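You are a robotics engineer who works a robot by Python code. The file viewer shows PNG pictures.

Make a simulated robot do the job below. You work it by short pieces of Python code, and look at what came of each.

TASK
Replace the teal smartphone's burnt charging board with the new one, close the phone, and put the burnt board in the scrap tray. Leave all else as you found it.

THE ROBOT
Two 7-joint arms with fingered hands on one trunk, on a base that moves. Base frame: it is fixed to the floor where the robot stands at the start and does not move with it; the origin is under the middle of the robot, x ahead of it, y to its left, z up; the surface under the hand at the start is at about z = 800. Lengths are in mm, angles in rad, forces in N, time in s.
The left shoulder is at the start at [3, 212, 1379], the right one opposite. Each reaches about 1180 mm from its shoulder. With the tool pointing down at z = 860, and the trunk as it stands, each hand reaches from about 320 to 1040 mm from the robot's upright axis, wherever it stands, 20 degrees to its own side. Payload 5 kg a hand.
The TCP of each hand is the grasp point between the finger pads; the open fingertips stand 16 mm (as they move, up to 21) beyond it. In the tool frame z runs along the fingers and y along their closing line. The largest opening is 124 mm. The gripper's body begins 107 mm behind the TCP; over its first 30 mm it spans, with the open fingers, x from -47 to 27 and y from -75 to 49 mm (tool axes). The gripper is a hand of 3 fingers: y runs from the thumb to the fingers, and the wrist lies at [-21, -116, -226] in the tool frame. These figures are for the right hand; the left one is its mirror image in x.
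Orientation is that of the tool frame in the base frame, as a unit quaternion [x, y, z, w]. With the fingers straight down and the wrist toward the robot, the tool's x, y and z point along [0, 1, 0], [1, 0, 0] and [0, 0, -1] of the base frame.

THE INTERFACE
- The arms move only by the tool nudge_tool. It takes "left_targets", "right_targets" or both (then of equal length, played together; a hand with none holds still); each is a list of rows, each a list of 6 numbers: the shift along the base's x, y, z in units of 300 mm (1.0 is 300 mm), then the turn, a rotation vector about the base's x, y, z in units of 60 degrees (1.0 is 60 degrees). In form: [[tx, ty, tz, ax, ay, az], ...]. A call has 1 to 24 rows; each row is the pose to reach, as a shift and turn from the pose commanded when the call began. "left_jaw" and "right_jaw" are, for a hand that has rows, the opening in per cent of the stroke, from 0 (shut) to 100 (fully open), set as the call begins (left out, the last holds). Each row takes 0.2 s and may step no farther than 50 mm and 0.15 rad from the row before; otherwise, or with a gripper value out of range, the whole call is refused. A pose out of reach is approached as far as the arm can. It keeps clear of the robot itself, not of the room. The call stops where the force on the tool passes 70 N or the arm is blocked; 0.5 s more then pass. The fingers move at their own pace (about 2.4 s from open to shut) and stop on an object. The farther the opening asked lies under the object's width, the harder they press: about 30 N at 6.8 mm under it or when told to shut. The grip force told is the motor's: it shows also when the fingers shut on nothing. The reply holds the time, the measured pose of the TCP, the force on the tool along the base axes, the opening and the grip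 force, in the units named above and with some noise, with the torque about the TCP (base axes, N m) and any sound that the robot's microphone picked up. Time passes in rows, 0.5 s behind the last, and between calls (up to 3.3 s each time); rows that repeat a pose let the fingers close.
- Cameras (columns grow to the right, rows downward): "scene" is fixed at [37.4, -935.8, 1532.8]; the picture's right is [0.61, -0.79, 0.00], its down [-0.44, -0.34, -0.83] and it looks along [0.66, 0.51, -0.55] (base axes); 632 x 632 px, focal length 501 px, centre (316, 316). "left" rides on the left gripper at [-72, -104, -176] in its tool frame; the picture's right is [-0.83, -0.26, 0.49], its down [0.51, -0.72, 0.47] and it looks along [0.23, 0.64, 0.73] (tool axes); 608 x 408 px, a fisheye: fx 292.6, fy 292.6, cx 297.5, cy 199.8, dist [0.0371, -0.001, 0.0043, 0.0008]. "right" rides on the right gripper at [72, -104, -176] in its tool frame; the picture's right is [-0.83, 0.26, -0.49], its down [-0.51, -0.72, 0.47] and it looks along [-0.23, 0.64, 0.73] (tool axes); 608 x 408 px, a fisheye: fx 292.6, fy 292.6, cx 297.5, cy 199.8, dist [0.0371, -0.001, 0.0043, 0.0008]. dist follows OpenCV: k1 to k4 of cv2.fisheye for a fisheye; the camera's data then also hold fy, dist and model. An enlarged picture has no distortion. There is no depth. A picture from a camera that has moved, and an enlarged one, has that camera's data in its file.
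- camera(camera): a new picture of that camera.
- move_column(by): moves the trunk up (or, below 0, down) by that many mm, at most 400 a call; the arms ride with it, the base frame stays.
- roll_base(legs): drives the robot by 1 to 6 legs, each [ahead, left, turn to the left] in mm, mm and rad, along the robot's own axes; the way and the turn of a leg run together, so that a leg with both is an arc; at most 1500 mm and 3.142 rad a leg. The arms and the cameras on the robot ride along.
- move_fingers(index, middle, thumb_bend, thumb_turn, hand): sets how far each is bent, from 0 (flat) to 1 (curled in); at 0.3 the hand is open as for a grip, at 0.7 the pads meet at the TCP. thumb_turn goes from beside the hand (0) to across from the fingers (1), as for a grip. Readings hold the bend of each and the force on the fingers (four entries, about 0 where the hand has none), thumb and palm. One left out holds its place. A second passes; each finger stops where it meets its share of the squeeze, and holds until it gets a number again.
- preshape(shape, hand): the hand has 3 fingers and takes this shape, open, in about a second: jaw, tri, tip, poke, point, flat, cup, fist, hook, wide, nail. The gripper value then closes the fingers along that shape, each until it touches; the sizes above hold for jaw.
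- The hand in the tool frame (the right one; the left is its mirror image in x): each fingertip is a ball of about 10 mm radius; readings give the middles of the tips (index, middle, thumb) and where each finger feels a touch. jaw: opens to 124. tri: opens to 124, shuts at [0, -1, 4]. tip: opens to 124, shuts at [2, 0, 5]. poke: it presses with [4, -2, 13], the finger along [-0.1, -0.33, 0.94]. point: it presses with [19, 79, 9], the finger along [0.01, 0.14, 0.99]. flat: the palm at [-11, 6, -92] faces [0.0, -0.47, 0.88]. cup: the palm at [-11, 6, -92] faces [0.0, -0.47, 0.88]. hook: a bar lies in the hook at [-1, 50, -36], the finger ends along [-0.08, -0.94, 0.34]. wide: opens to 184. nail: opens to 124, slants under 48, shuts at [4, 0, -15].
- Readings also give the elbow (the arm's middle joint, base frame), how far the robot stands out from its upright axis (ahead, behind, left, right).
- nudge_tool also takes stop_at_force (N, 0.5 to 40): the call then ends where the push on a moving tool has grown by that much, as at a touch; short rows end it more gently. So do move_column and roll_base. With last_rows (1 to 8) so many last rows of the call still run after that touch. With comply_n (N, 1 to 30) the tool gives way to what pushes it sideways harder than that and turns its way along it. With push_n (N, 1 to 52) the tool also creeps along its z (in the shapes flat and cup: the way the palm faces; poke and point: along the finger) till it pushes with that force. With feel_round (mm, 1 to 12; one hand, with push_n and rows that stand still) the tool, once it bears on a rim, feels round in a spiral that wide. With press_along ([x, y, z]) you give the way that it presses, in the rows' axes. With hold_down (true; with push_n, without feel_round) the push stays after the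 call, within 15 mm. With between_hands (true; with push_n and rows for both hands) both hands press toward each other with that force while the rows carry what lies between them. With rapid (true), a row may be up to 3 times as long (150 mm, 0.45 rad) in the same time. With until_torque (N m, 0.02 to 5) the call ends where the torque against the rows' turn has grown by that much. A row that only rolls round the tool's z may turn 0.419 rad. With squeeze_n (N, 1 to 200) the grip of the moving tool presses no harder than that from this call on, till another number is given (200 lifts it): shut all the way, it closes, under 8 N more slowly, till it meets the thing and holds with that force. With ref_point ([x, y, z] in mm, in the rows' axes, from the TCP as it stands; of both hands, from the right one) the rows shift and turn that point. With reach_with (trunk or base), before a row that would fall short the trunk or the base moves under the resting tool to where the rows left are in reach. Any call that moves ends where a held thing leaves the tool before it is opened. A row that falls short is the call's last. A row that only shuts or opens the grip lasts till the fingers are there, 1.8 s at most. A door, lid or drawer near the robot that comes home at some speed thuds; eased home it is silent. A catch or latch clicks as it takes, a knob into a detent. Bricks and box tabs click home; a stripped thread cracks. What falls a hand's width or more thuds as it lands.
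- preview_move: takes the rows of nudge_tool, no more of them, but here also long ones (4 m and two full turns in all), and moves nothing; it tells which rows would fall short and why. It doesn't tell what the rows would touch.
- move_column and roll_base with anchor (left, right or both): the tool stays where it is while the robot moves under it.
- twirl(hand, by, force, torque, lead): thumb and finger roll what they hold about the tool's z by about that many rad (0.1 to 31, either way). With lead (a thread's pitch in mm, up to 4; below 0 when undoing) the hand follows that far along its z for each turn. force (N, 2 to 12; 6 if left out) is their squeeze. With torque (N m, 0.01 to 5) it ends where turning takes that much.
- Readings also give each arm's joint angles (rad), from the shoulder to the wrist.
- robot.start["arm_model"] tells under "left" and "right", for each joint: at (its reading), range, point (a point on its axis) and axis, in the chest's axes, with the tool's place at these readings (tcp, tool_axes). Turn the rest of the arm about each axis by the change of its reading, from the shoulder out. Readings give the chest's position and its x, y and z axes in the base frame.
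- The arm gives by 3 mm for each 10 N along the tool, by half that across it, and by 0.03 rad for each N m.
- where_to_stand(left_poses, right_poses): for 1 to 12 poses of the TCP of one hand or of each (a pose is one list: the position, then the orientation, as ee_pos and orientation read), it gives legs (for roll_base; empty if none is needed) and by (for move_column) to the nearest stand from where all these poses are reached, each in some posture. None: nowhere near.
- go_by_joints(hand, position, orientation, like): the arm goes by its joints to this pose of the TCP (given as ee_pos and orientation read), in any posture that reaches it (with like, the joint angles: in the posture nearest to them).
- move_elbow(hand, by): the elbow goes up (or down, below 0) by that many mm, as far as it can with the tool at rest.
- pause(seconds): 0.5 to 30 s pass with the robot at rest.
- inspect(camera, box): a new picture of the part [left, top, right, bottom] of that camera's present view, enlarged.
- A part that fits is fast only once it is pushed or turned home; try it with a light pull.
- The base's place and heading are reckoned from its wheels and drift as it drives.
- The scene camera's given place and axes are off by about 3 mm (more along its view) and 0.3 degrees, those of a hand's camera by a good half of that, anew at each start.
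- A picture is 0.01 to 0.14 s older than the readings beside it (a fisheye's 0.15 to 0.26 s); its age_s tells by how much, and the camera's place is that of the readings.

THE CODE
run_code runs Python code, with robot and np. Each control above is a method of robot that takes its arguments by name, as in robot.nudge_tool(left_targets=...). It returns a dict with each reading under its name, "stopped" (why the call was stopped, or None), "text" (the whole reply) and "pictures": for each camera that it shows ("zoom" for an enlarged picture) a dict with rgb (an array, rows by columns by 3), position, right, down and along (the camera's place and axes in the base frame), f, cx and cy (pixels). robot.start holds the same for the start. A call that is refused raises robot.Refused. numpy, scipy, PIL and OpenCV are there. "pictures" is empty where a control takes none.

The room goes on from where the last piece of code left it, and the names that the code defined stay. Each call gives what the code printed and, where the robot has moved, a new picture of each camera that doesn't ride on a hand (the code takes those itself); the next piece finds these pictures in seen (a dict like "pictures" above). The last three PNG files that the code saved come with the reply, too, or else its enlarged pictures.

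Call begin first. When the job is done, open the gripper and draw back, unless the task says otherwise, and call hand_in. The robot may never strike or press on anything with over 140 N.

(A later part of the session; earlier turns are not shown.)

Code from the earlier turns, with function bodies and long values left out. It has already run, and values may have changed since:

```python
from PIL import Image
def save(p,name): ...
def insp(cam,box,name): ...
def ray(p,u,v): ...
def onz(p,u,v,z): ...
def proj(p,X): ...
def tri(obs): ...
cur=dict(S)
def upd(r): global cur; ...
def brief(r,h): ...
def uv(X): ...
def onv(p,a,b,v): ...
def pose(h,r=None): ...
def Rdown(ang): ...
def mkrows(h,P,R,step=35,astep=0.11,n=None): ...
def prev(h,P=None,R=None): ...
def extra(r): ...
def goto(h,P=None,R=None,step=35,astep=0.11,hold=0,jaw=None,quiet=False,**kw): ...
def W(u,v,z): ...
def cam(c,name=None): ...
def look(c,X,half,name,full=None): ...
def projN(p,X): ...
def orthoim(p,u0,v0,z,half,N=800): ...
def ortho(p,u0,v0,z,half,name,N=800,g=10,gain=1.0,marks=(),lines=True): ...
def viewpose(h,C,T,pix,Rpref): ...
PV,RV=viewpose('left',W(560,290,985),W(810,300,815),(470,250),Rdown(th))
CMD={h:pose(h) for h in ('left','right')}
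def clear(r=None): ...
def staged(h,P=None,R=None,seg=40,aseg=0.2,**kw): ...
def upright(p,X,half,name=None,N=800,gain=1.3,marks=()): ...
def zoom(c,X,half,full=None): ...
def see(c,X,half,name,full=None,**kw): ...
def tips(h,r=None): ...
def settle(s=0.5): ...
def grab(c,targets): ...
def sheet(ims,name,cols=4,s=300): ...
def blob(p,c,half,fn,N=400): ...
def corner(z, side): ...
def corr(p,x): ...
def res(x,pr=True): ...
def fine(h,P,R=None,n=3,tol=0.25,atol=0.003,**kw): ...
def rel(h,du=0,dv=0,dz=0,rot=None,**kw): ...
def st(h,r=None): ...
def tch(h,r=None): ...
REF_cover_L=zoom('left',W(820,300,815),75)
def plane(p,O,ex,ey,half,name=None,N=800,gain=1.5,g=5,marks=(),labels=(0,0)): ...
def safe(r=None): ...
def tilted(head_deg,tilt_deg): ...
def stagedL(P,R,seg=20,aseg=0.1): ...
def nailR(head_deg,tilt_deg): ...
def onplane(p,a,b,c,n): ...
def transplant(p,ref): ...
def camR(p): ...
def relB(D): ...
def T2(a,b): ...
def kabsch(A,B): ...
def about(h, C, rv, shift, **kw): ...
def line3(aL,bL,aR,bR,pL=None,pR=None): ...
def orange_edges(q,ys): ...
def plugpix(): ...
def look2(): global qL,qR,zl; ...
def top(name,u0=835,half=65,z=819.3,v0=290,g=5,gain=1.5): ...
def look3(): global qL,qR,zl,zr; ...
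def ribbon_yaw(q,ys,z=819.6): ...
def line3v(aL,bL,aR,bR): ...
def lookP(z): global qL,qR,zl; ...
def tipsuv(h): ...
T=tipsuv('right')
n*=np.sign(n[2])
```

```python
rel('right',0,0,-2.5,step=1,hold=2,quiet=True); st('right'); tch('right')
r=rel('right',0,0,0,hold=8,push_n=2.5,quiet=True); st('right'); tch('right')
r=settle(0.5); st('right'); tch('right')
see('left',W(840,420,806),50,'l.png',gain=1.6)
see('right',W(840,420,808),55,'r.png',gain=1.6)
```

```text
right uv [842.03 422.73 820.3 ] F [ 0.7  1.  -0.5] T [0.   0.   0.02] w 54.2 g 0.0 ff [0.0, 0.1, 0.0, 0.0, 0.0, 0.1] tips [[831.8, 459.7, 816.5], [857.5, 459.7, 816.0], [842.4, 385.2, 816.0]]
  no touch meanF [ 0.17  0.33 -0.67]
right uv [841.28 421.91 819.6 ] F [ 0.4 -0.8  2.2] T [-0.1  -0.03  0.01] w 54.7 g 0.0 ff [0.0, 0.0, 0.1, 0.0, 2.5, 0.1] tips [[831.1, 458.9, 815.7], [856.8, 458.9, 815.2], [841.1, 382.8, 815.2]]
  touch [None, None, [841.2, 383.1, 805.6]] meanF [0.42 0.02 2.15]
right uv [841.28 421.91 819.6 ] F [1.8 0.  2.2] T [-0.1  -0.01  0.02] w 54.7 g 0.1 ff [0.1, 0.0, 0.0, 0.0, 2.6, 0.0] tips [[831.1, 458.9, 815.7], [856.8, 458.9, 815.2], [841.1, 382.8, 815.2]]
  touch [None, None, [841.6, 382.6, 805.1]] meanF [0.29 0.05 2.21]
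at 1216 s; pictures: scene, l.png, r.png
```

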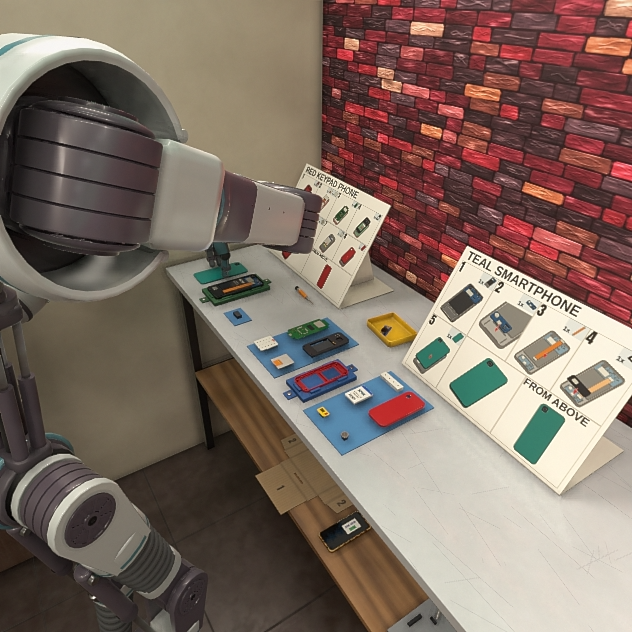

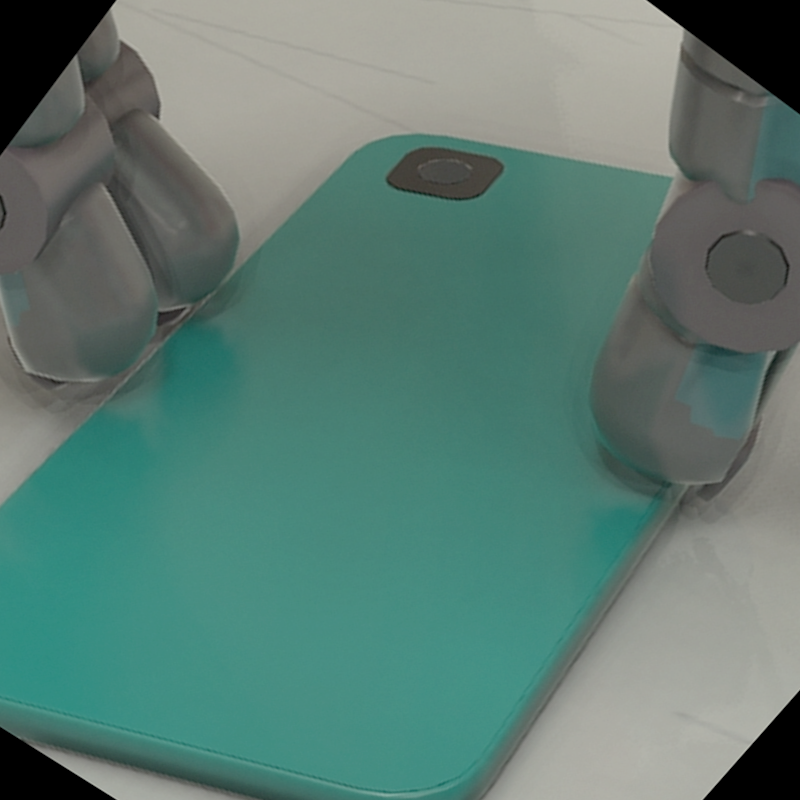

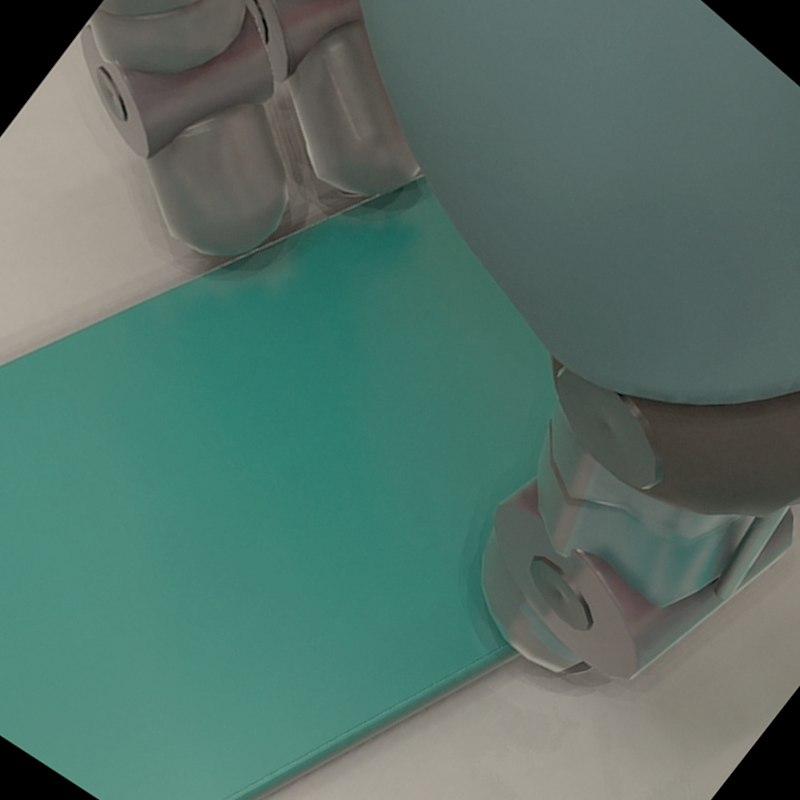

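```python
for k in range(3):
    Tt=tips('right')[2]
    about('right',Tt,W(-0.015,0,0),W(0,0,0),step=2,astep=0.01,hold=2,quiet=True); st('right'); tch('right')
    ff=cur['right_finger forces']
    if ff[0]>0.4 or ff[1]>0.4: break
see('left',W(840,420,806),52,'l.png',gain=1.6)
see('right',W(840,420,808),55,'r.png',gain=1.6)
```

```text
right uv [841.2  421.56 819.2 ] F [0.6 0.4 2.5] T [-0.   -0.02  0.03] w 56.1 g 0.1 ff [0.0, 0.1, 0.0, 0.0, 1.4, 0.0] tips [[830.9, 458.5, 814.8], [856.7, 459.9, 813.1], [841.1, 382.4, 815.3]]
  touch [None, None, [840.5, 382.8, 804.8]] meanF [-0.01 -0.06  1.89]
right uv [841.95 422.38 817.3 ] F [0.1 0.9 3.2] T [ 0.02  0.02 -0.05] w 55.7 g 0.0 ff [0.0, 1.1, 0.0, 0.0, 1.2, 0.0] tips [[831.8, 459.2, 812.3], [857.5, 460.6, 810.7], [841.9, 383.1, 814.0]]
  touch [None, [857.8, 455.1, 803.7], [841.5, 383.8, 803.9]] meanF [-0.53  0.01  2.26]
at 1218 s; pictures: scene, l.png, r.png
```

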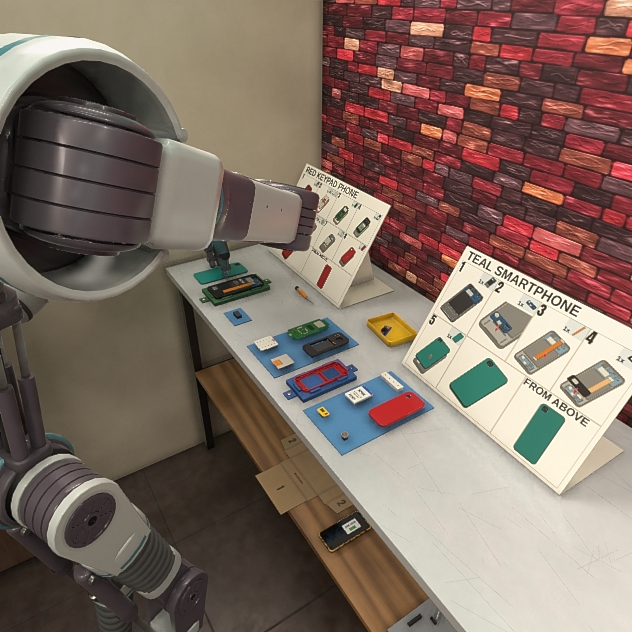

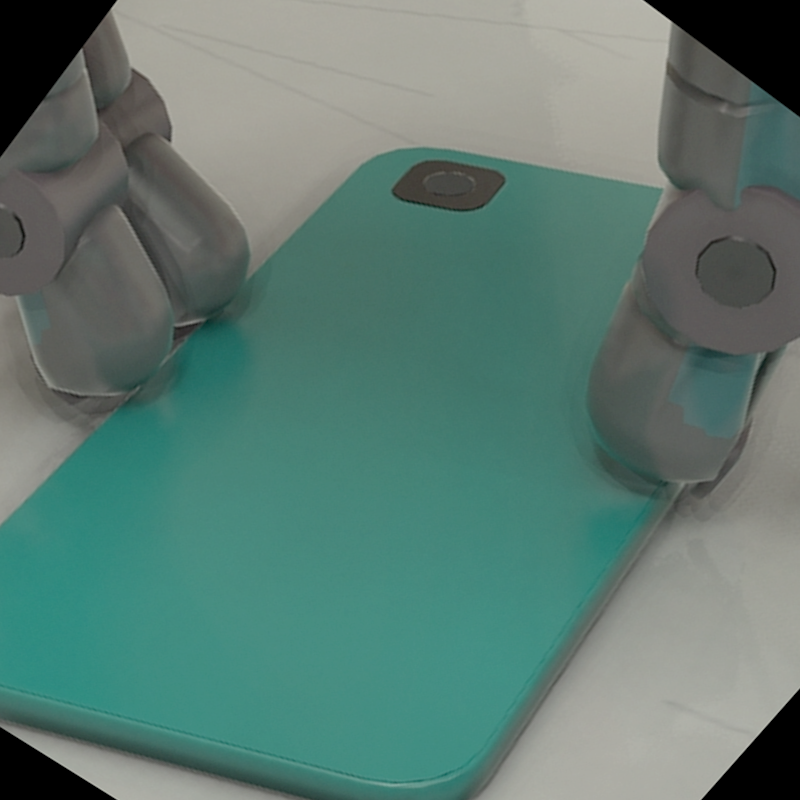

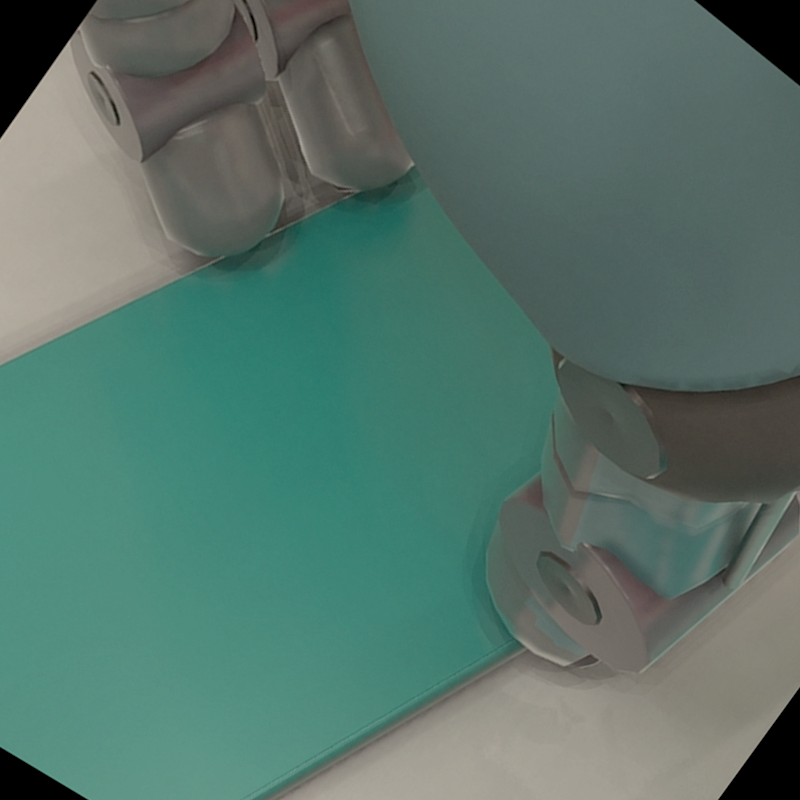

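```python
Tt=tips('right')
about('right',(Tt[1]+Tt[2])/2,W(0,-0.035,0),W(0,0,0.2),step=2,astep=0.01,hold=2,quiet=True); st('right'); tch('right')
r=rel('right',0,0,0,hold=12,jaw=30,squeeze_n=6,push_n=1.5,quiet=True); st('right'); tch('right')
r=settle(0.5); st('right'); tch('right')
see('left',W(840,420,806),52,'l.png',gain=1.6)
see('right',W(840,420,808),55,'r.png',gain=1.6)
```

```text
right uv [841.13 423.99 817.3 ] F [0.2 0.5 3.4] T [-0.09  0.02  0.01] w 55.7 g 0.1 ff [0.1, 0.4, 0.0, 0.0, 2.5, 0.0] tips [[831.1, 460.8, 812.1], [856.9, 462.2, 811.3], [841.1, 384.8, 813.9]]
  touch [None, [857.4, 457.1, 803.9], [840.7, 384.7, 805.1]] meanF [-0.13  0.36  2.95]
right uv [841.79 423.38 819.4 ] F [0.4 0.  1.7] T [ 0.06 -0.06 -0.06] w 50.4 g 5.8 ff [3.5, 2.9, 0.1, 0.1, 5.2, 0.0] tips [[833.2, 456.0, 814.6], [858.1, 460.1, 813.6], [842.3, 386.9, 815.8]]
  touch [[829.1, 457.2, 803.6], [860.5, 457.6, 803.5], [848.8, 384.9, 804.7]] meanF [ 0.03 -0.36  2.08]
right uv [841.88 423.42 819.5 ] F [-0.1 -0.   0.7] T [ 0.02 -0.07 -0.03] w 50.4 g 5.4 ff [3.3, 2.5, 0.0, 0.0, 5.1, 0.0] tips [[833.3, 456.0, 814.6], [858.2, 460.2, 813.6], [842.4, 386.9, 815.9]]
  touch [[828.8, 457.0, 803.0], [861.1, 458.0, 803.6], [849.1, 384.4, 804.9]] meanF [-0.1  -0.11  0.48]
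at 1223 s; pictures: scene, l.png, r.png
```

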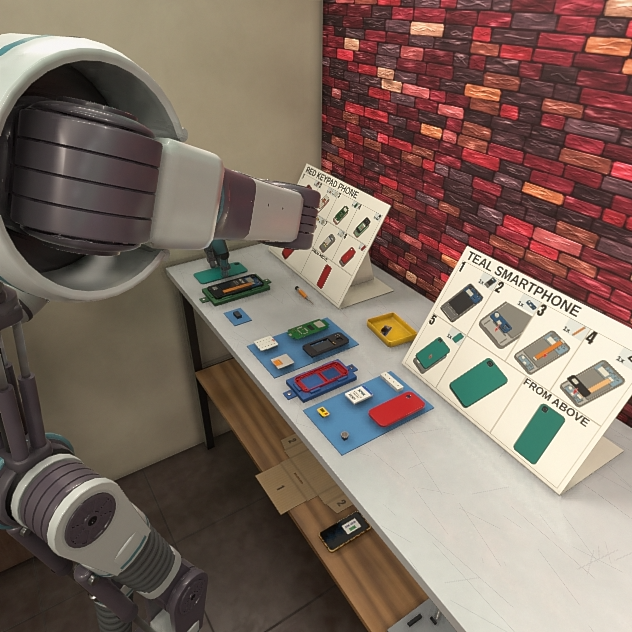

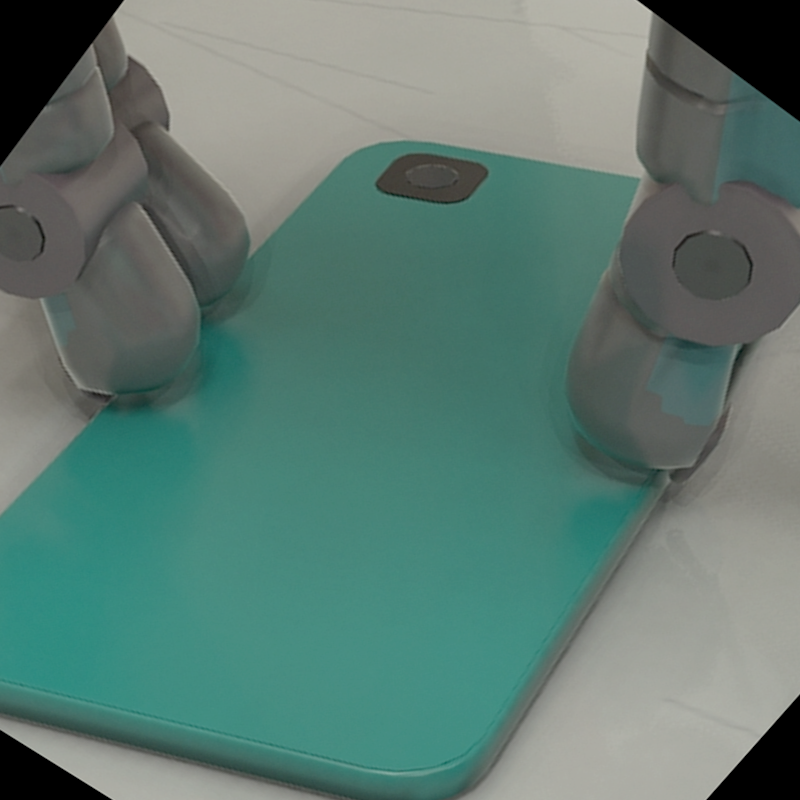

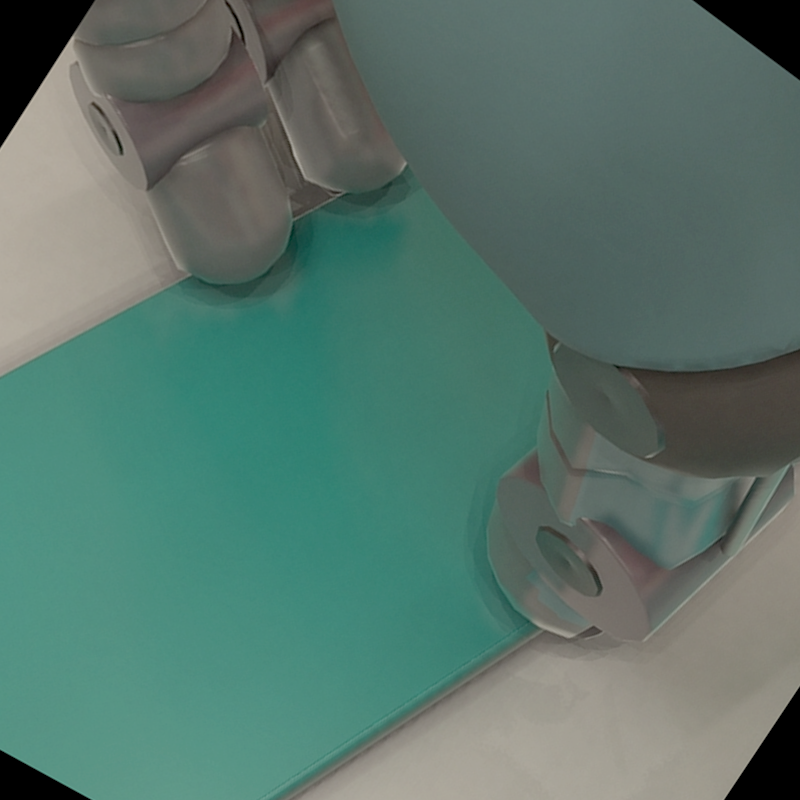

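```python
CMD['right']=pose('right')
r=rel('right',0,0,4,step=0.7,hold=3,quiet=True); st('right'); tch('right')
see('left',W(840,420,808),60,'l.png',gain=1.6)
see('right',W(840,420,808),60,'r.png',gain=1.6)
```

```text
right uv [842.33 423.37 822.2 ] F [-0.4  0.   0.1] T [ 0.03 -0.02  0.03] w 50.3 g 5.5 ff [3.5, 2.0, 0.0, 0.1, 5.2, 0.0] tips [[833.7, 455.9, 817.4], [858.6, 460.1, 816.2], [842.9, 386.8, 818.6]]
  touch [[829.0, 457.4, 805.6], [862.1, 457.5, 806.7], [850.4, 383.6, 806.9]] meanF [-0.36 -0.29 -0.16]
at 1225 s; pictures: scene, l.png, r.png
```

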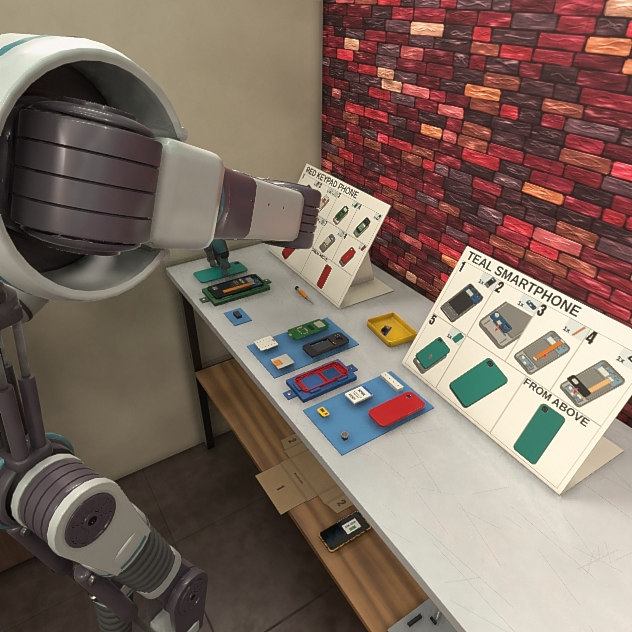

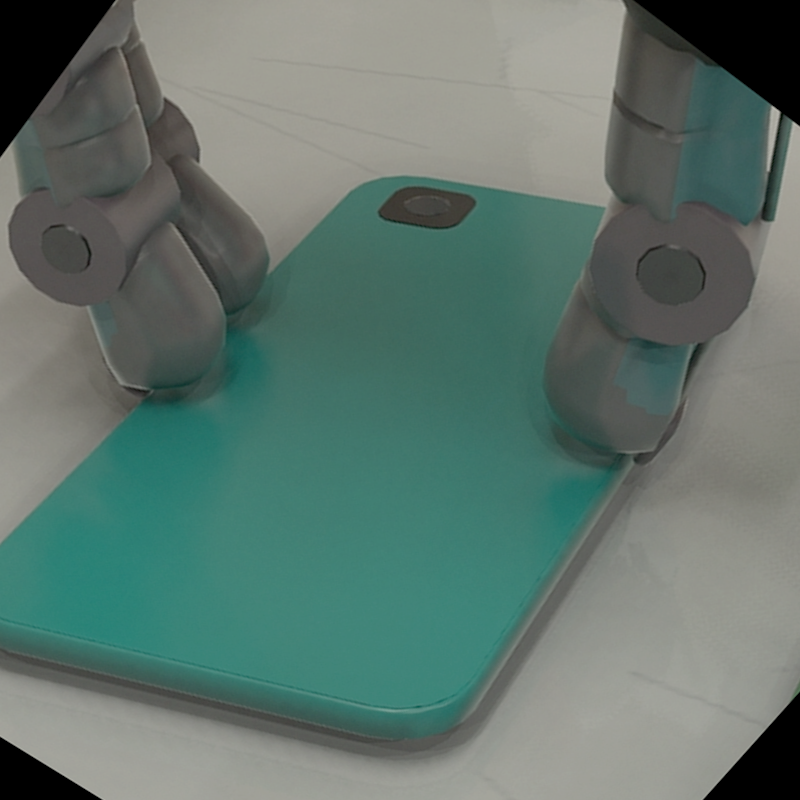

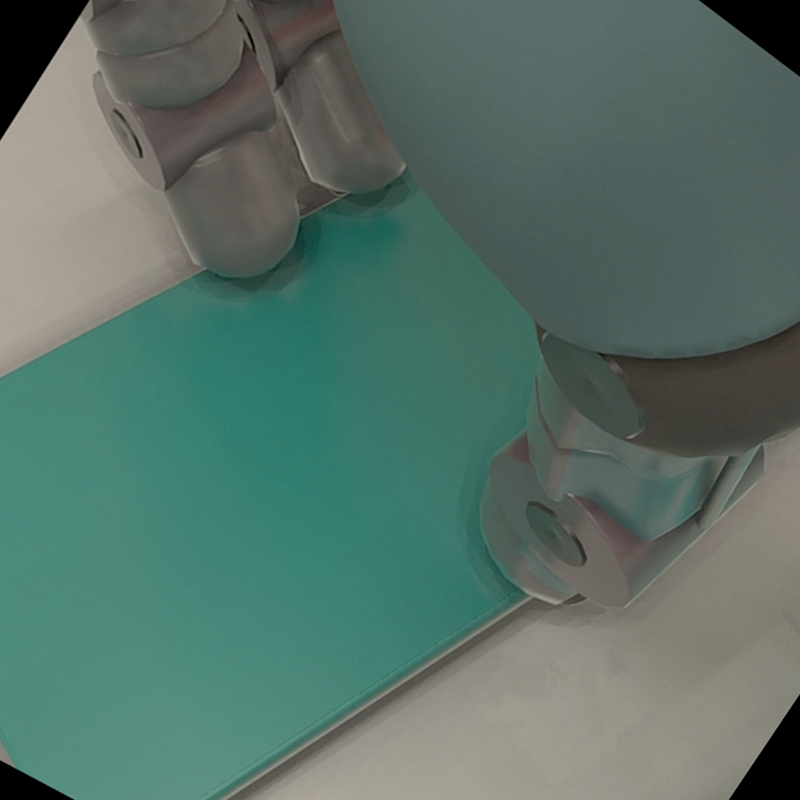

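```python
a=see('right',W(840,420,808),90,'r0.png',gain=1.6)
r=settle(4); st('right'); tch('right')
b=see('right',W(840,420,808),90,'r.png',gain=1.6)
d=np.abs(a['rgb'].astype(float)-b['rgb'].astype(float)).mean(2)
Image.fromarray(np.clip(d*6,0,255).astype(np.uint8)).save('d.png')
```

```text
right uv [842.18 423.75 823.5 ] F [-0.7  0.2 -0.7] T [ 0.02 -0.   -0.01] w 50.3 g 6.3 ff [3.6, 2.1, 0.0, 0.0, 5.1, 0.0] tips [[833.6, 456.3, 818.7], [858.4, 460.5, 817.5], [842.8, 387.2, 819.9]]
  touch [[828.8, 458.0, 808.0], [862.4, 457.5, 807.9], [850.0, 384.5, 808.7]] meanF [-0.05 -0.01 -0.1 ]
at 1229 s; pictures: scene, r0.png, r.png, d.png
```

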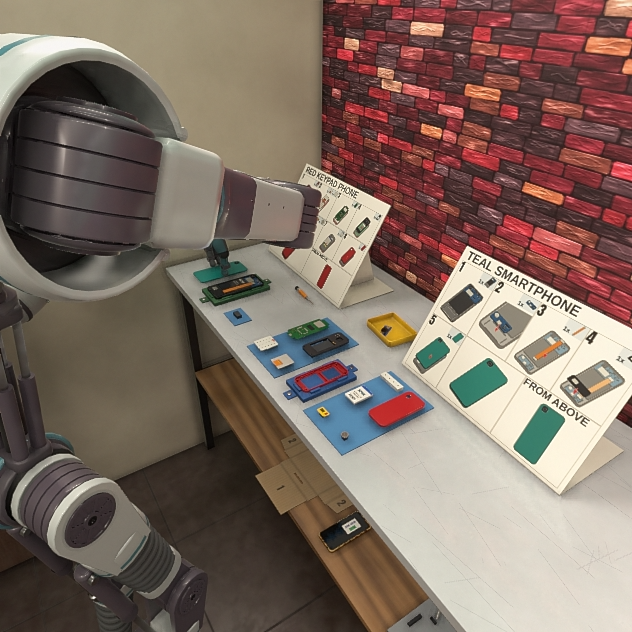

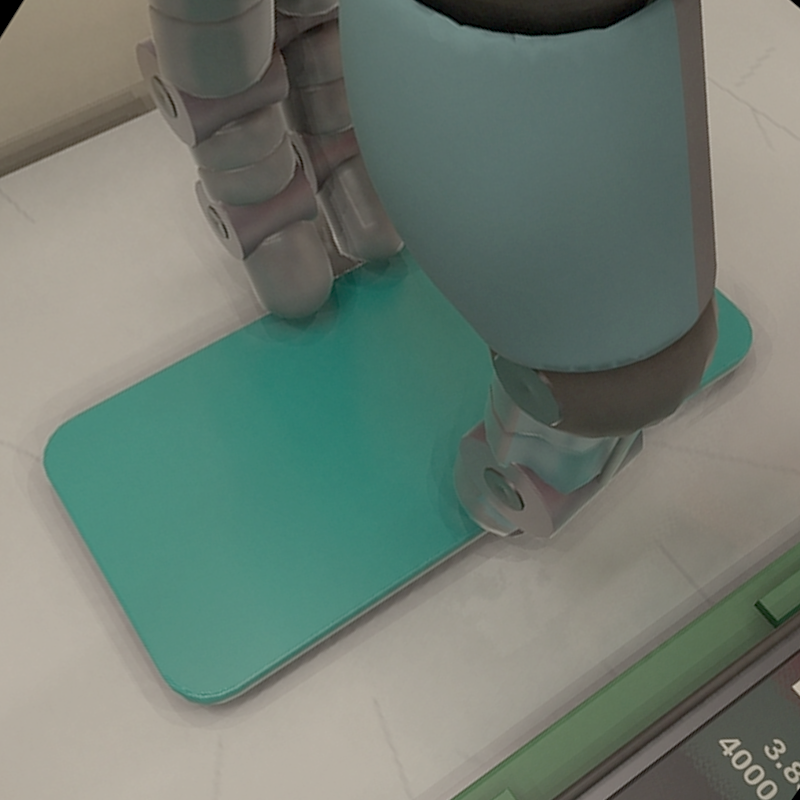

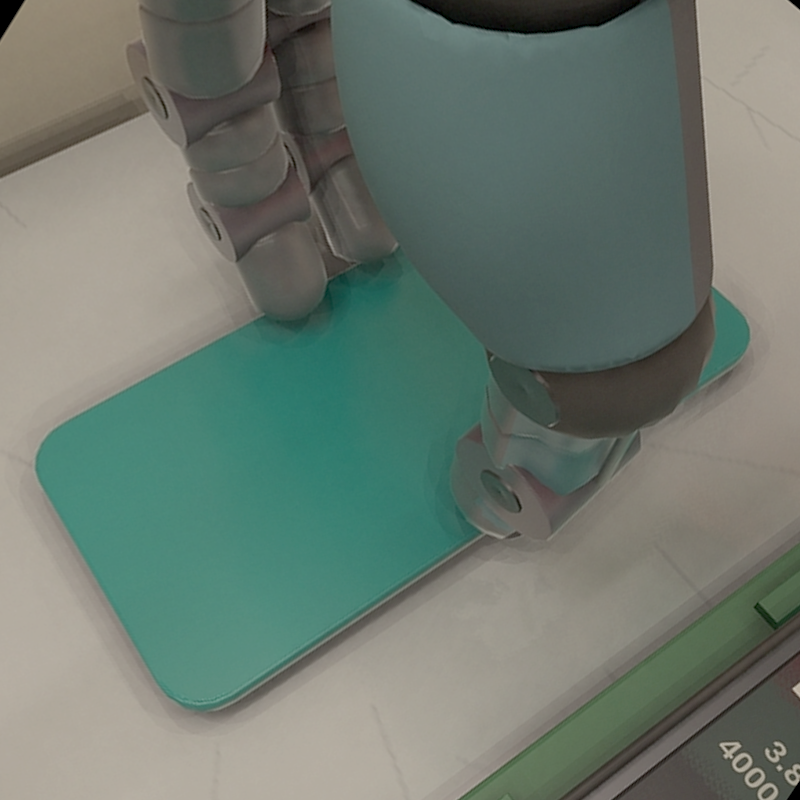

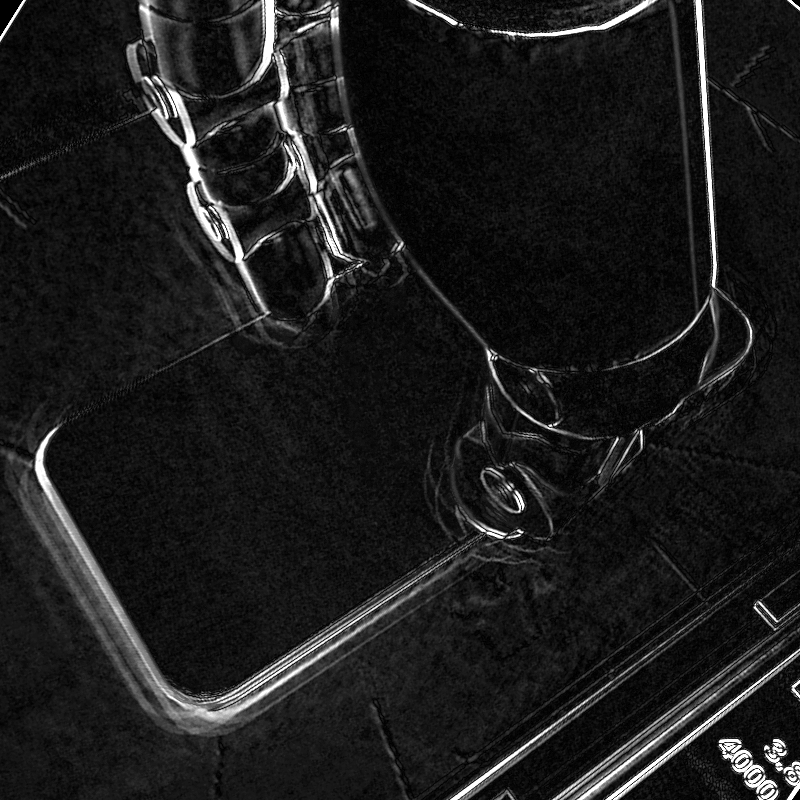

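```python
zr=zoom('right',W(840,420,809),100); ortho(zr,840,420,808.5,90,'r.png',gain=1.5,g=10)
zl=zoom('left',W(840,420,809),80); ortho(zl,840,420,808.5,90,'l.png',gain=1.5,g=10)
Pg0,Rg0=pose('right'); ZR0,ZL0=zr,zl
```

```text
at 1229 s; pictures: r.png, l.png
```

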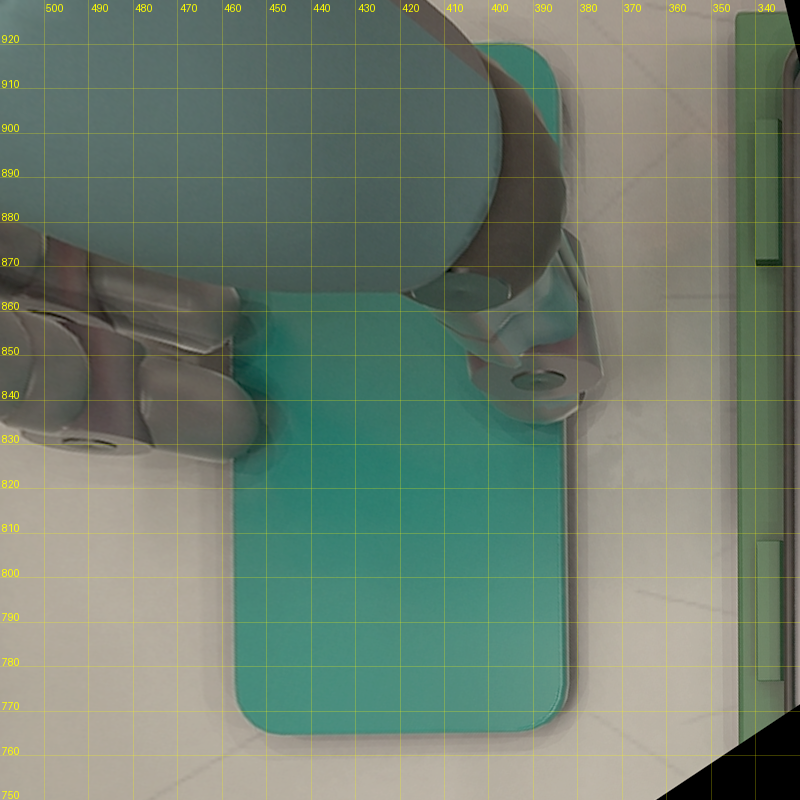

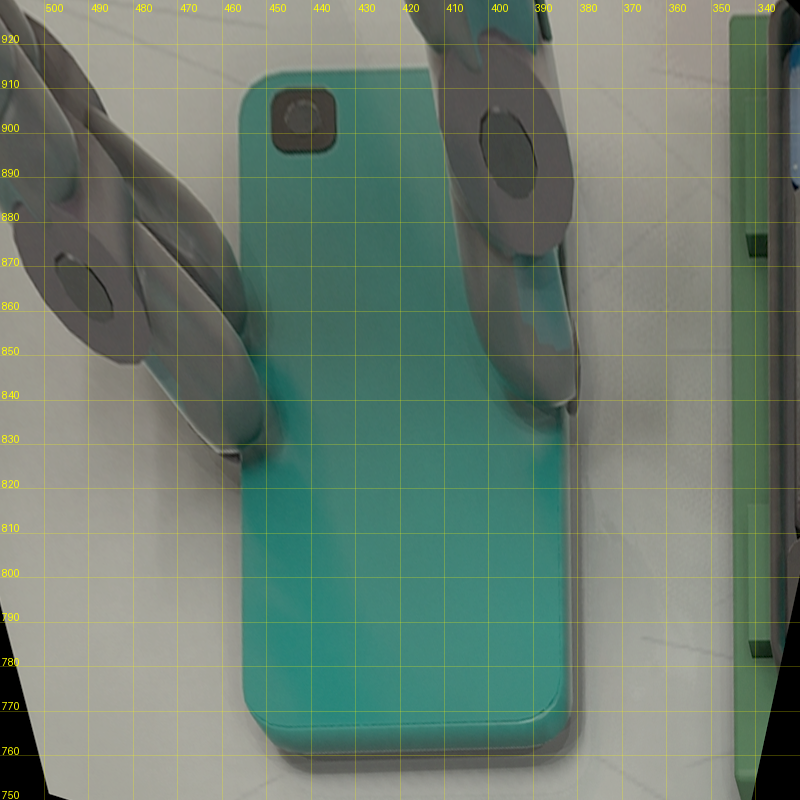

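```python
r=rel('right',0,0,28,step=2,hold=1,quiet=True); st('right'); tch('right')
for k in range(3):
    r=rel('right',-6.8/3,-121/3,0,step=3,hold=0,quiet=True); st('right')
    if r['stopped'] or cur['right_gripper_width']<47: break
r=settle(0.6); st('right'); tch('right')
see('left',W(830,299,826),60,'l.png',gain=1.6)
see('right',W(835,299,826),90,'r.png',gain=1.6)
```

```text
right uv [841.38 423.33 850.7 ] F [ 1.1 -0.2 -0.6] T [0.01 0.01 0.  ] w 50.3 g 6.1 ff [3.5, 1.9, 0.0, 0.1, 5.1, 0.0] tips [[832.7, 455.9, 845.9], [857.6, 460.1, 844.7], [842.0, 386.8, 847.1]]
  touch [[828.5, 457.3, 834.5], [860.8, 457.1, 834.4], [848.4, 384.2, 836.4]] meanF None
right uv [840.51 382.06 850.7 ] F [-0.6 -0.4  0.3] T [-0.02  0.    0.  ] w 50.3 g 5.4 ff [3.4, 1.9, 0.1, 0.0, 5.1, 0.1] tips [[832.0, 414.7, 845.9], [856.9, 418.8, 844.9], [841.0, 345.5, 847.1]]
right uv [837.97 341.55 851.  ] F [-0.4  0.4 -0.5] T [-0.02 -0.04 -0.01] w 50.3 g 6.3 ff [3.4, 1.8, 0.0, 0.0, 5.0, 0.1] tips [[829.4, 374.1, 846.2], [854.3, 378.3, 845.1], [838.5, 305.0, 847.4]]
right uv [833.71 302.74 850.1 ] F [-0.2 -0.2 -0.5] T [ 0.02  0.02 -0.02] w 50.3 g 5.7 ff [3.4, 1.9, 0.1, 0.1, 5.0, 0.1] tips [[825.1, 335.3, 845.3], [850.0, 339.5, 844.2], [834.2, 266.2, 846.5]]
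right uv [833.77 302.87 850.2 ] F [-0.2  0.5  1. ] T [ 0.01 -0.01  0.03] w 50.3 g 6.3 ff [3.3, 1.8, 0.1, 0.0, 5.0, 0.0] tips [[825.2, 335.4, 845.4], [850.1, 339.6, 844.3], [834.3, 266.3, 846.6]]
  touch [[820.6, 337.1, 834.4], [853.9, 337.7, 834.3], [841.7, 264.1, 835.5]] meanF [-0.03  0.4  -0.66]
at 1242 s; pictures: scene, l.png, r.png
```

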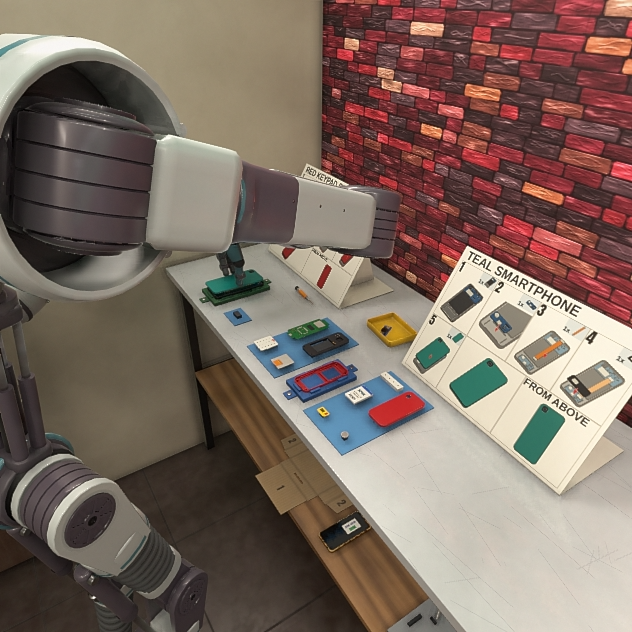

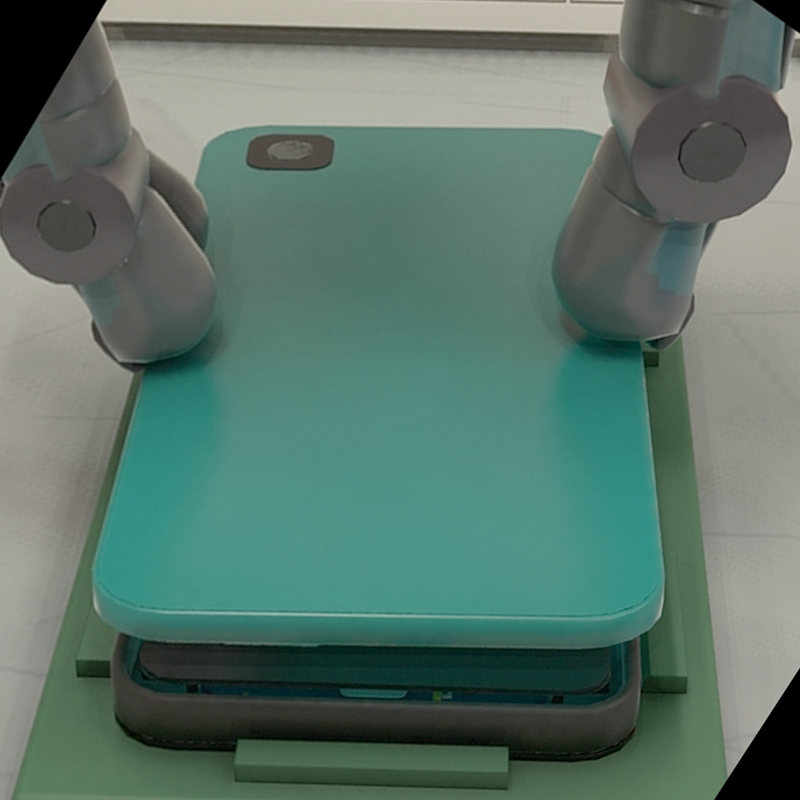

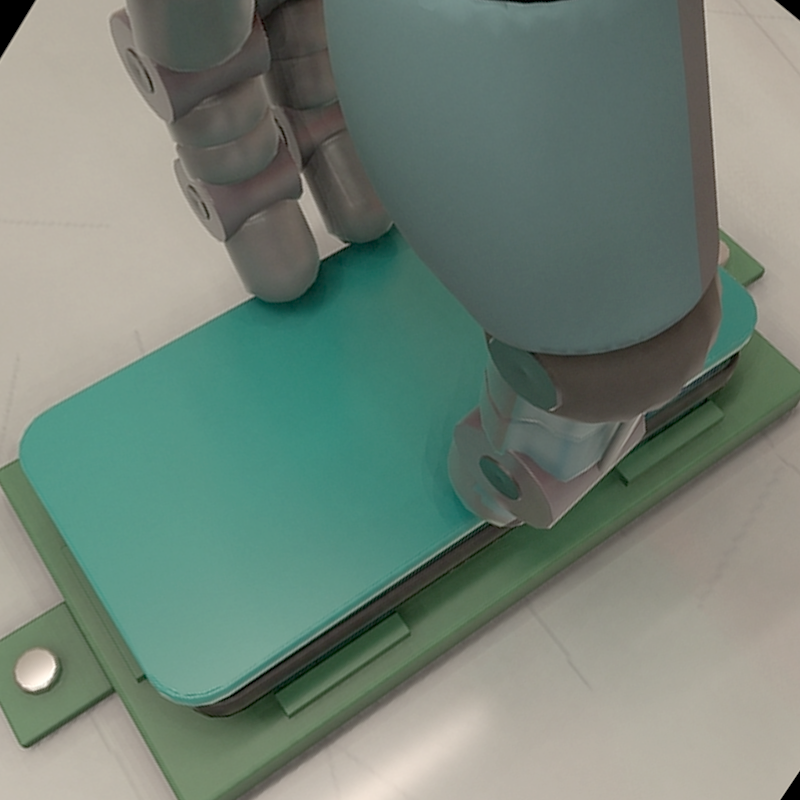

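```python
print(stagedL(PV,RV)); r=settle(0.6); st('left'); st('right'); print(clear())
print(uv(REF_cover_L['position']), uv(cam('left')['position']))
upright(REF_cover_L,W(822,298,822),55,'ref.png',gain=1.6)
see('left',W(822,298,822),55,'l.png',gain=1.6)
```

```text
t=1244.3 left pos=[830.8 121.1 921.2] q=[0.723, 0.6, 0.247, 0.237] F=[0.3, -0.1, 0.0] T=[0.0, 0.02, 0.01] w=0.0 g=0.1 stop=None uv [734.36 406.95 921.2 ] elb [154. 120. 920.]
True
left uv [734.26 406.38 920.9 ] F [ 0.  -0.9  0.1] T [-0.02 -0.04  0.02] w 0.0 g 0.0 ff [0.0, 0.1, 0.0, 0.0, 0.0, 0.0] tips [[688.7, 384.1, 968.7], [681.8, 406.7, 968.4], [741.2, 376.9, 948.5]]
right uv [835.09 302.19 850.1 ] F [-0.2  0.5 -0.7] T [ 0.   -0.01  0.02] w 50.3 g 6.3 ff [3.4, 1.8, 0.0, 0.1, 5.0, 0.1] tips [[826.5, 334.8, 845.3], [851.4, 338.9, 844.2], [835.6, 265.7, 846.5]]
(np.float64(249.36811054744652), np.float64(424.3681105474465))
[558.33 290.3  985.9 ] [560.04 290.3  982.5 ]
at 1245 s; pictures: scene, ref.png, l.png
```

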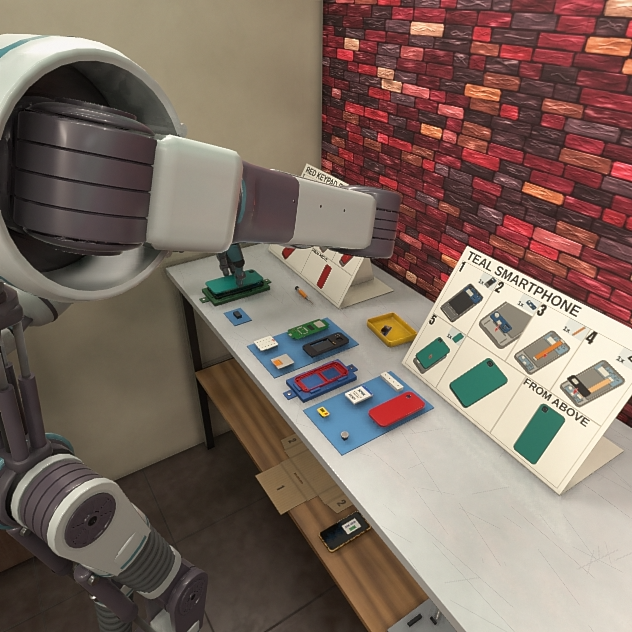

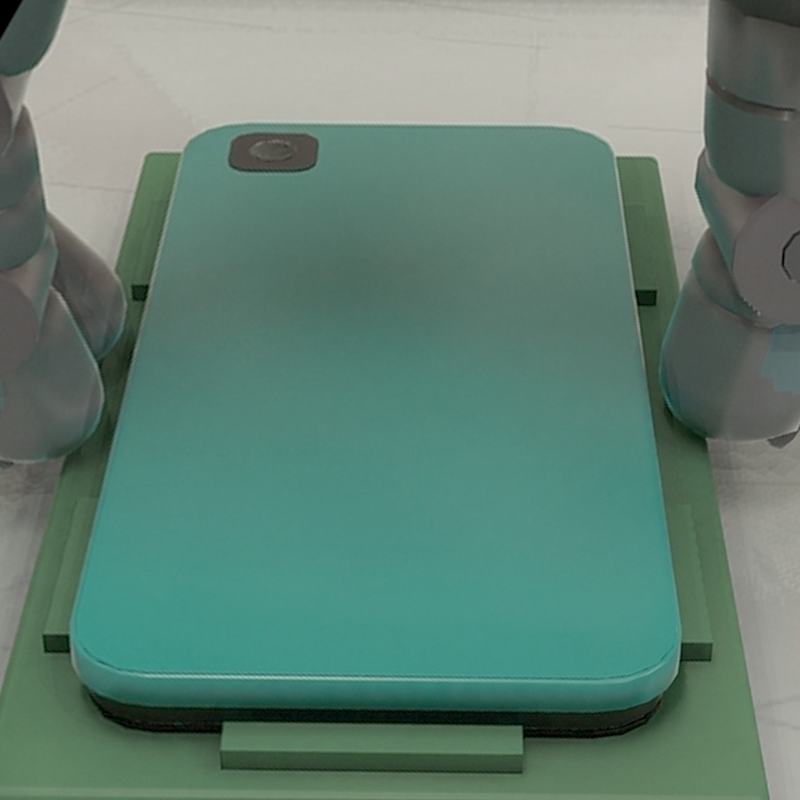

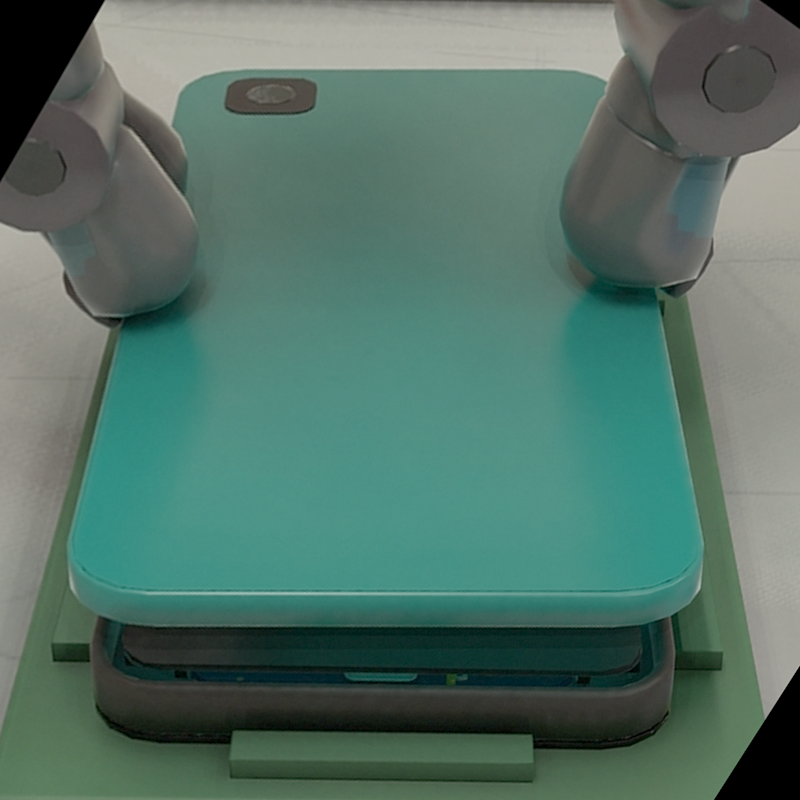

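```python
Cc=W(833,299.5,835)
about('right',Cc,W(0,-0.016,-0.011),W(2.0,-0.35,-7),step=1.5,astep=0.006,hold=3,quiet=True); st('right'); tch('right')
qL=see('left',W(822,298,822),55,'l.png',gain=1.6)
zr=zoom('right',W(835,299,826),100); ortho(zr,835,299,827,90,'r.png',gain=1.6,g=10,lines=False)
```

```text
right uv [836.53 300.38 843.4 ] F [ 0.3 -0.2 -0.4] T [ 0.02  0.02 -0.02] w 50.3 g 6.2 ff [3.4, 1.9, 0.0, 0.0, 5.0, 0.1] tips [[828.3, 333.0, 838.4], [853.2, 337.0, 837.7], [836.8, 263.8, 839.9]]
  touch [[822.5, 334.5, 827.2], [856.5, 334.3, 828.1], [844.2, 261.9, 829.4]] meanF [-0.    0.15 -0.34]
at 1247 s; pictures: scene, l.png, r.png
```

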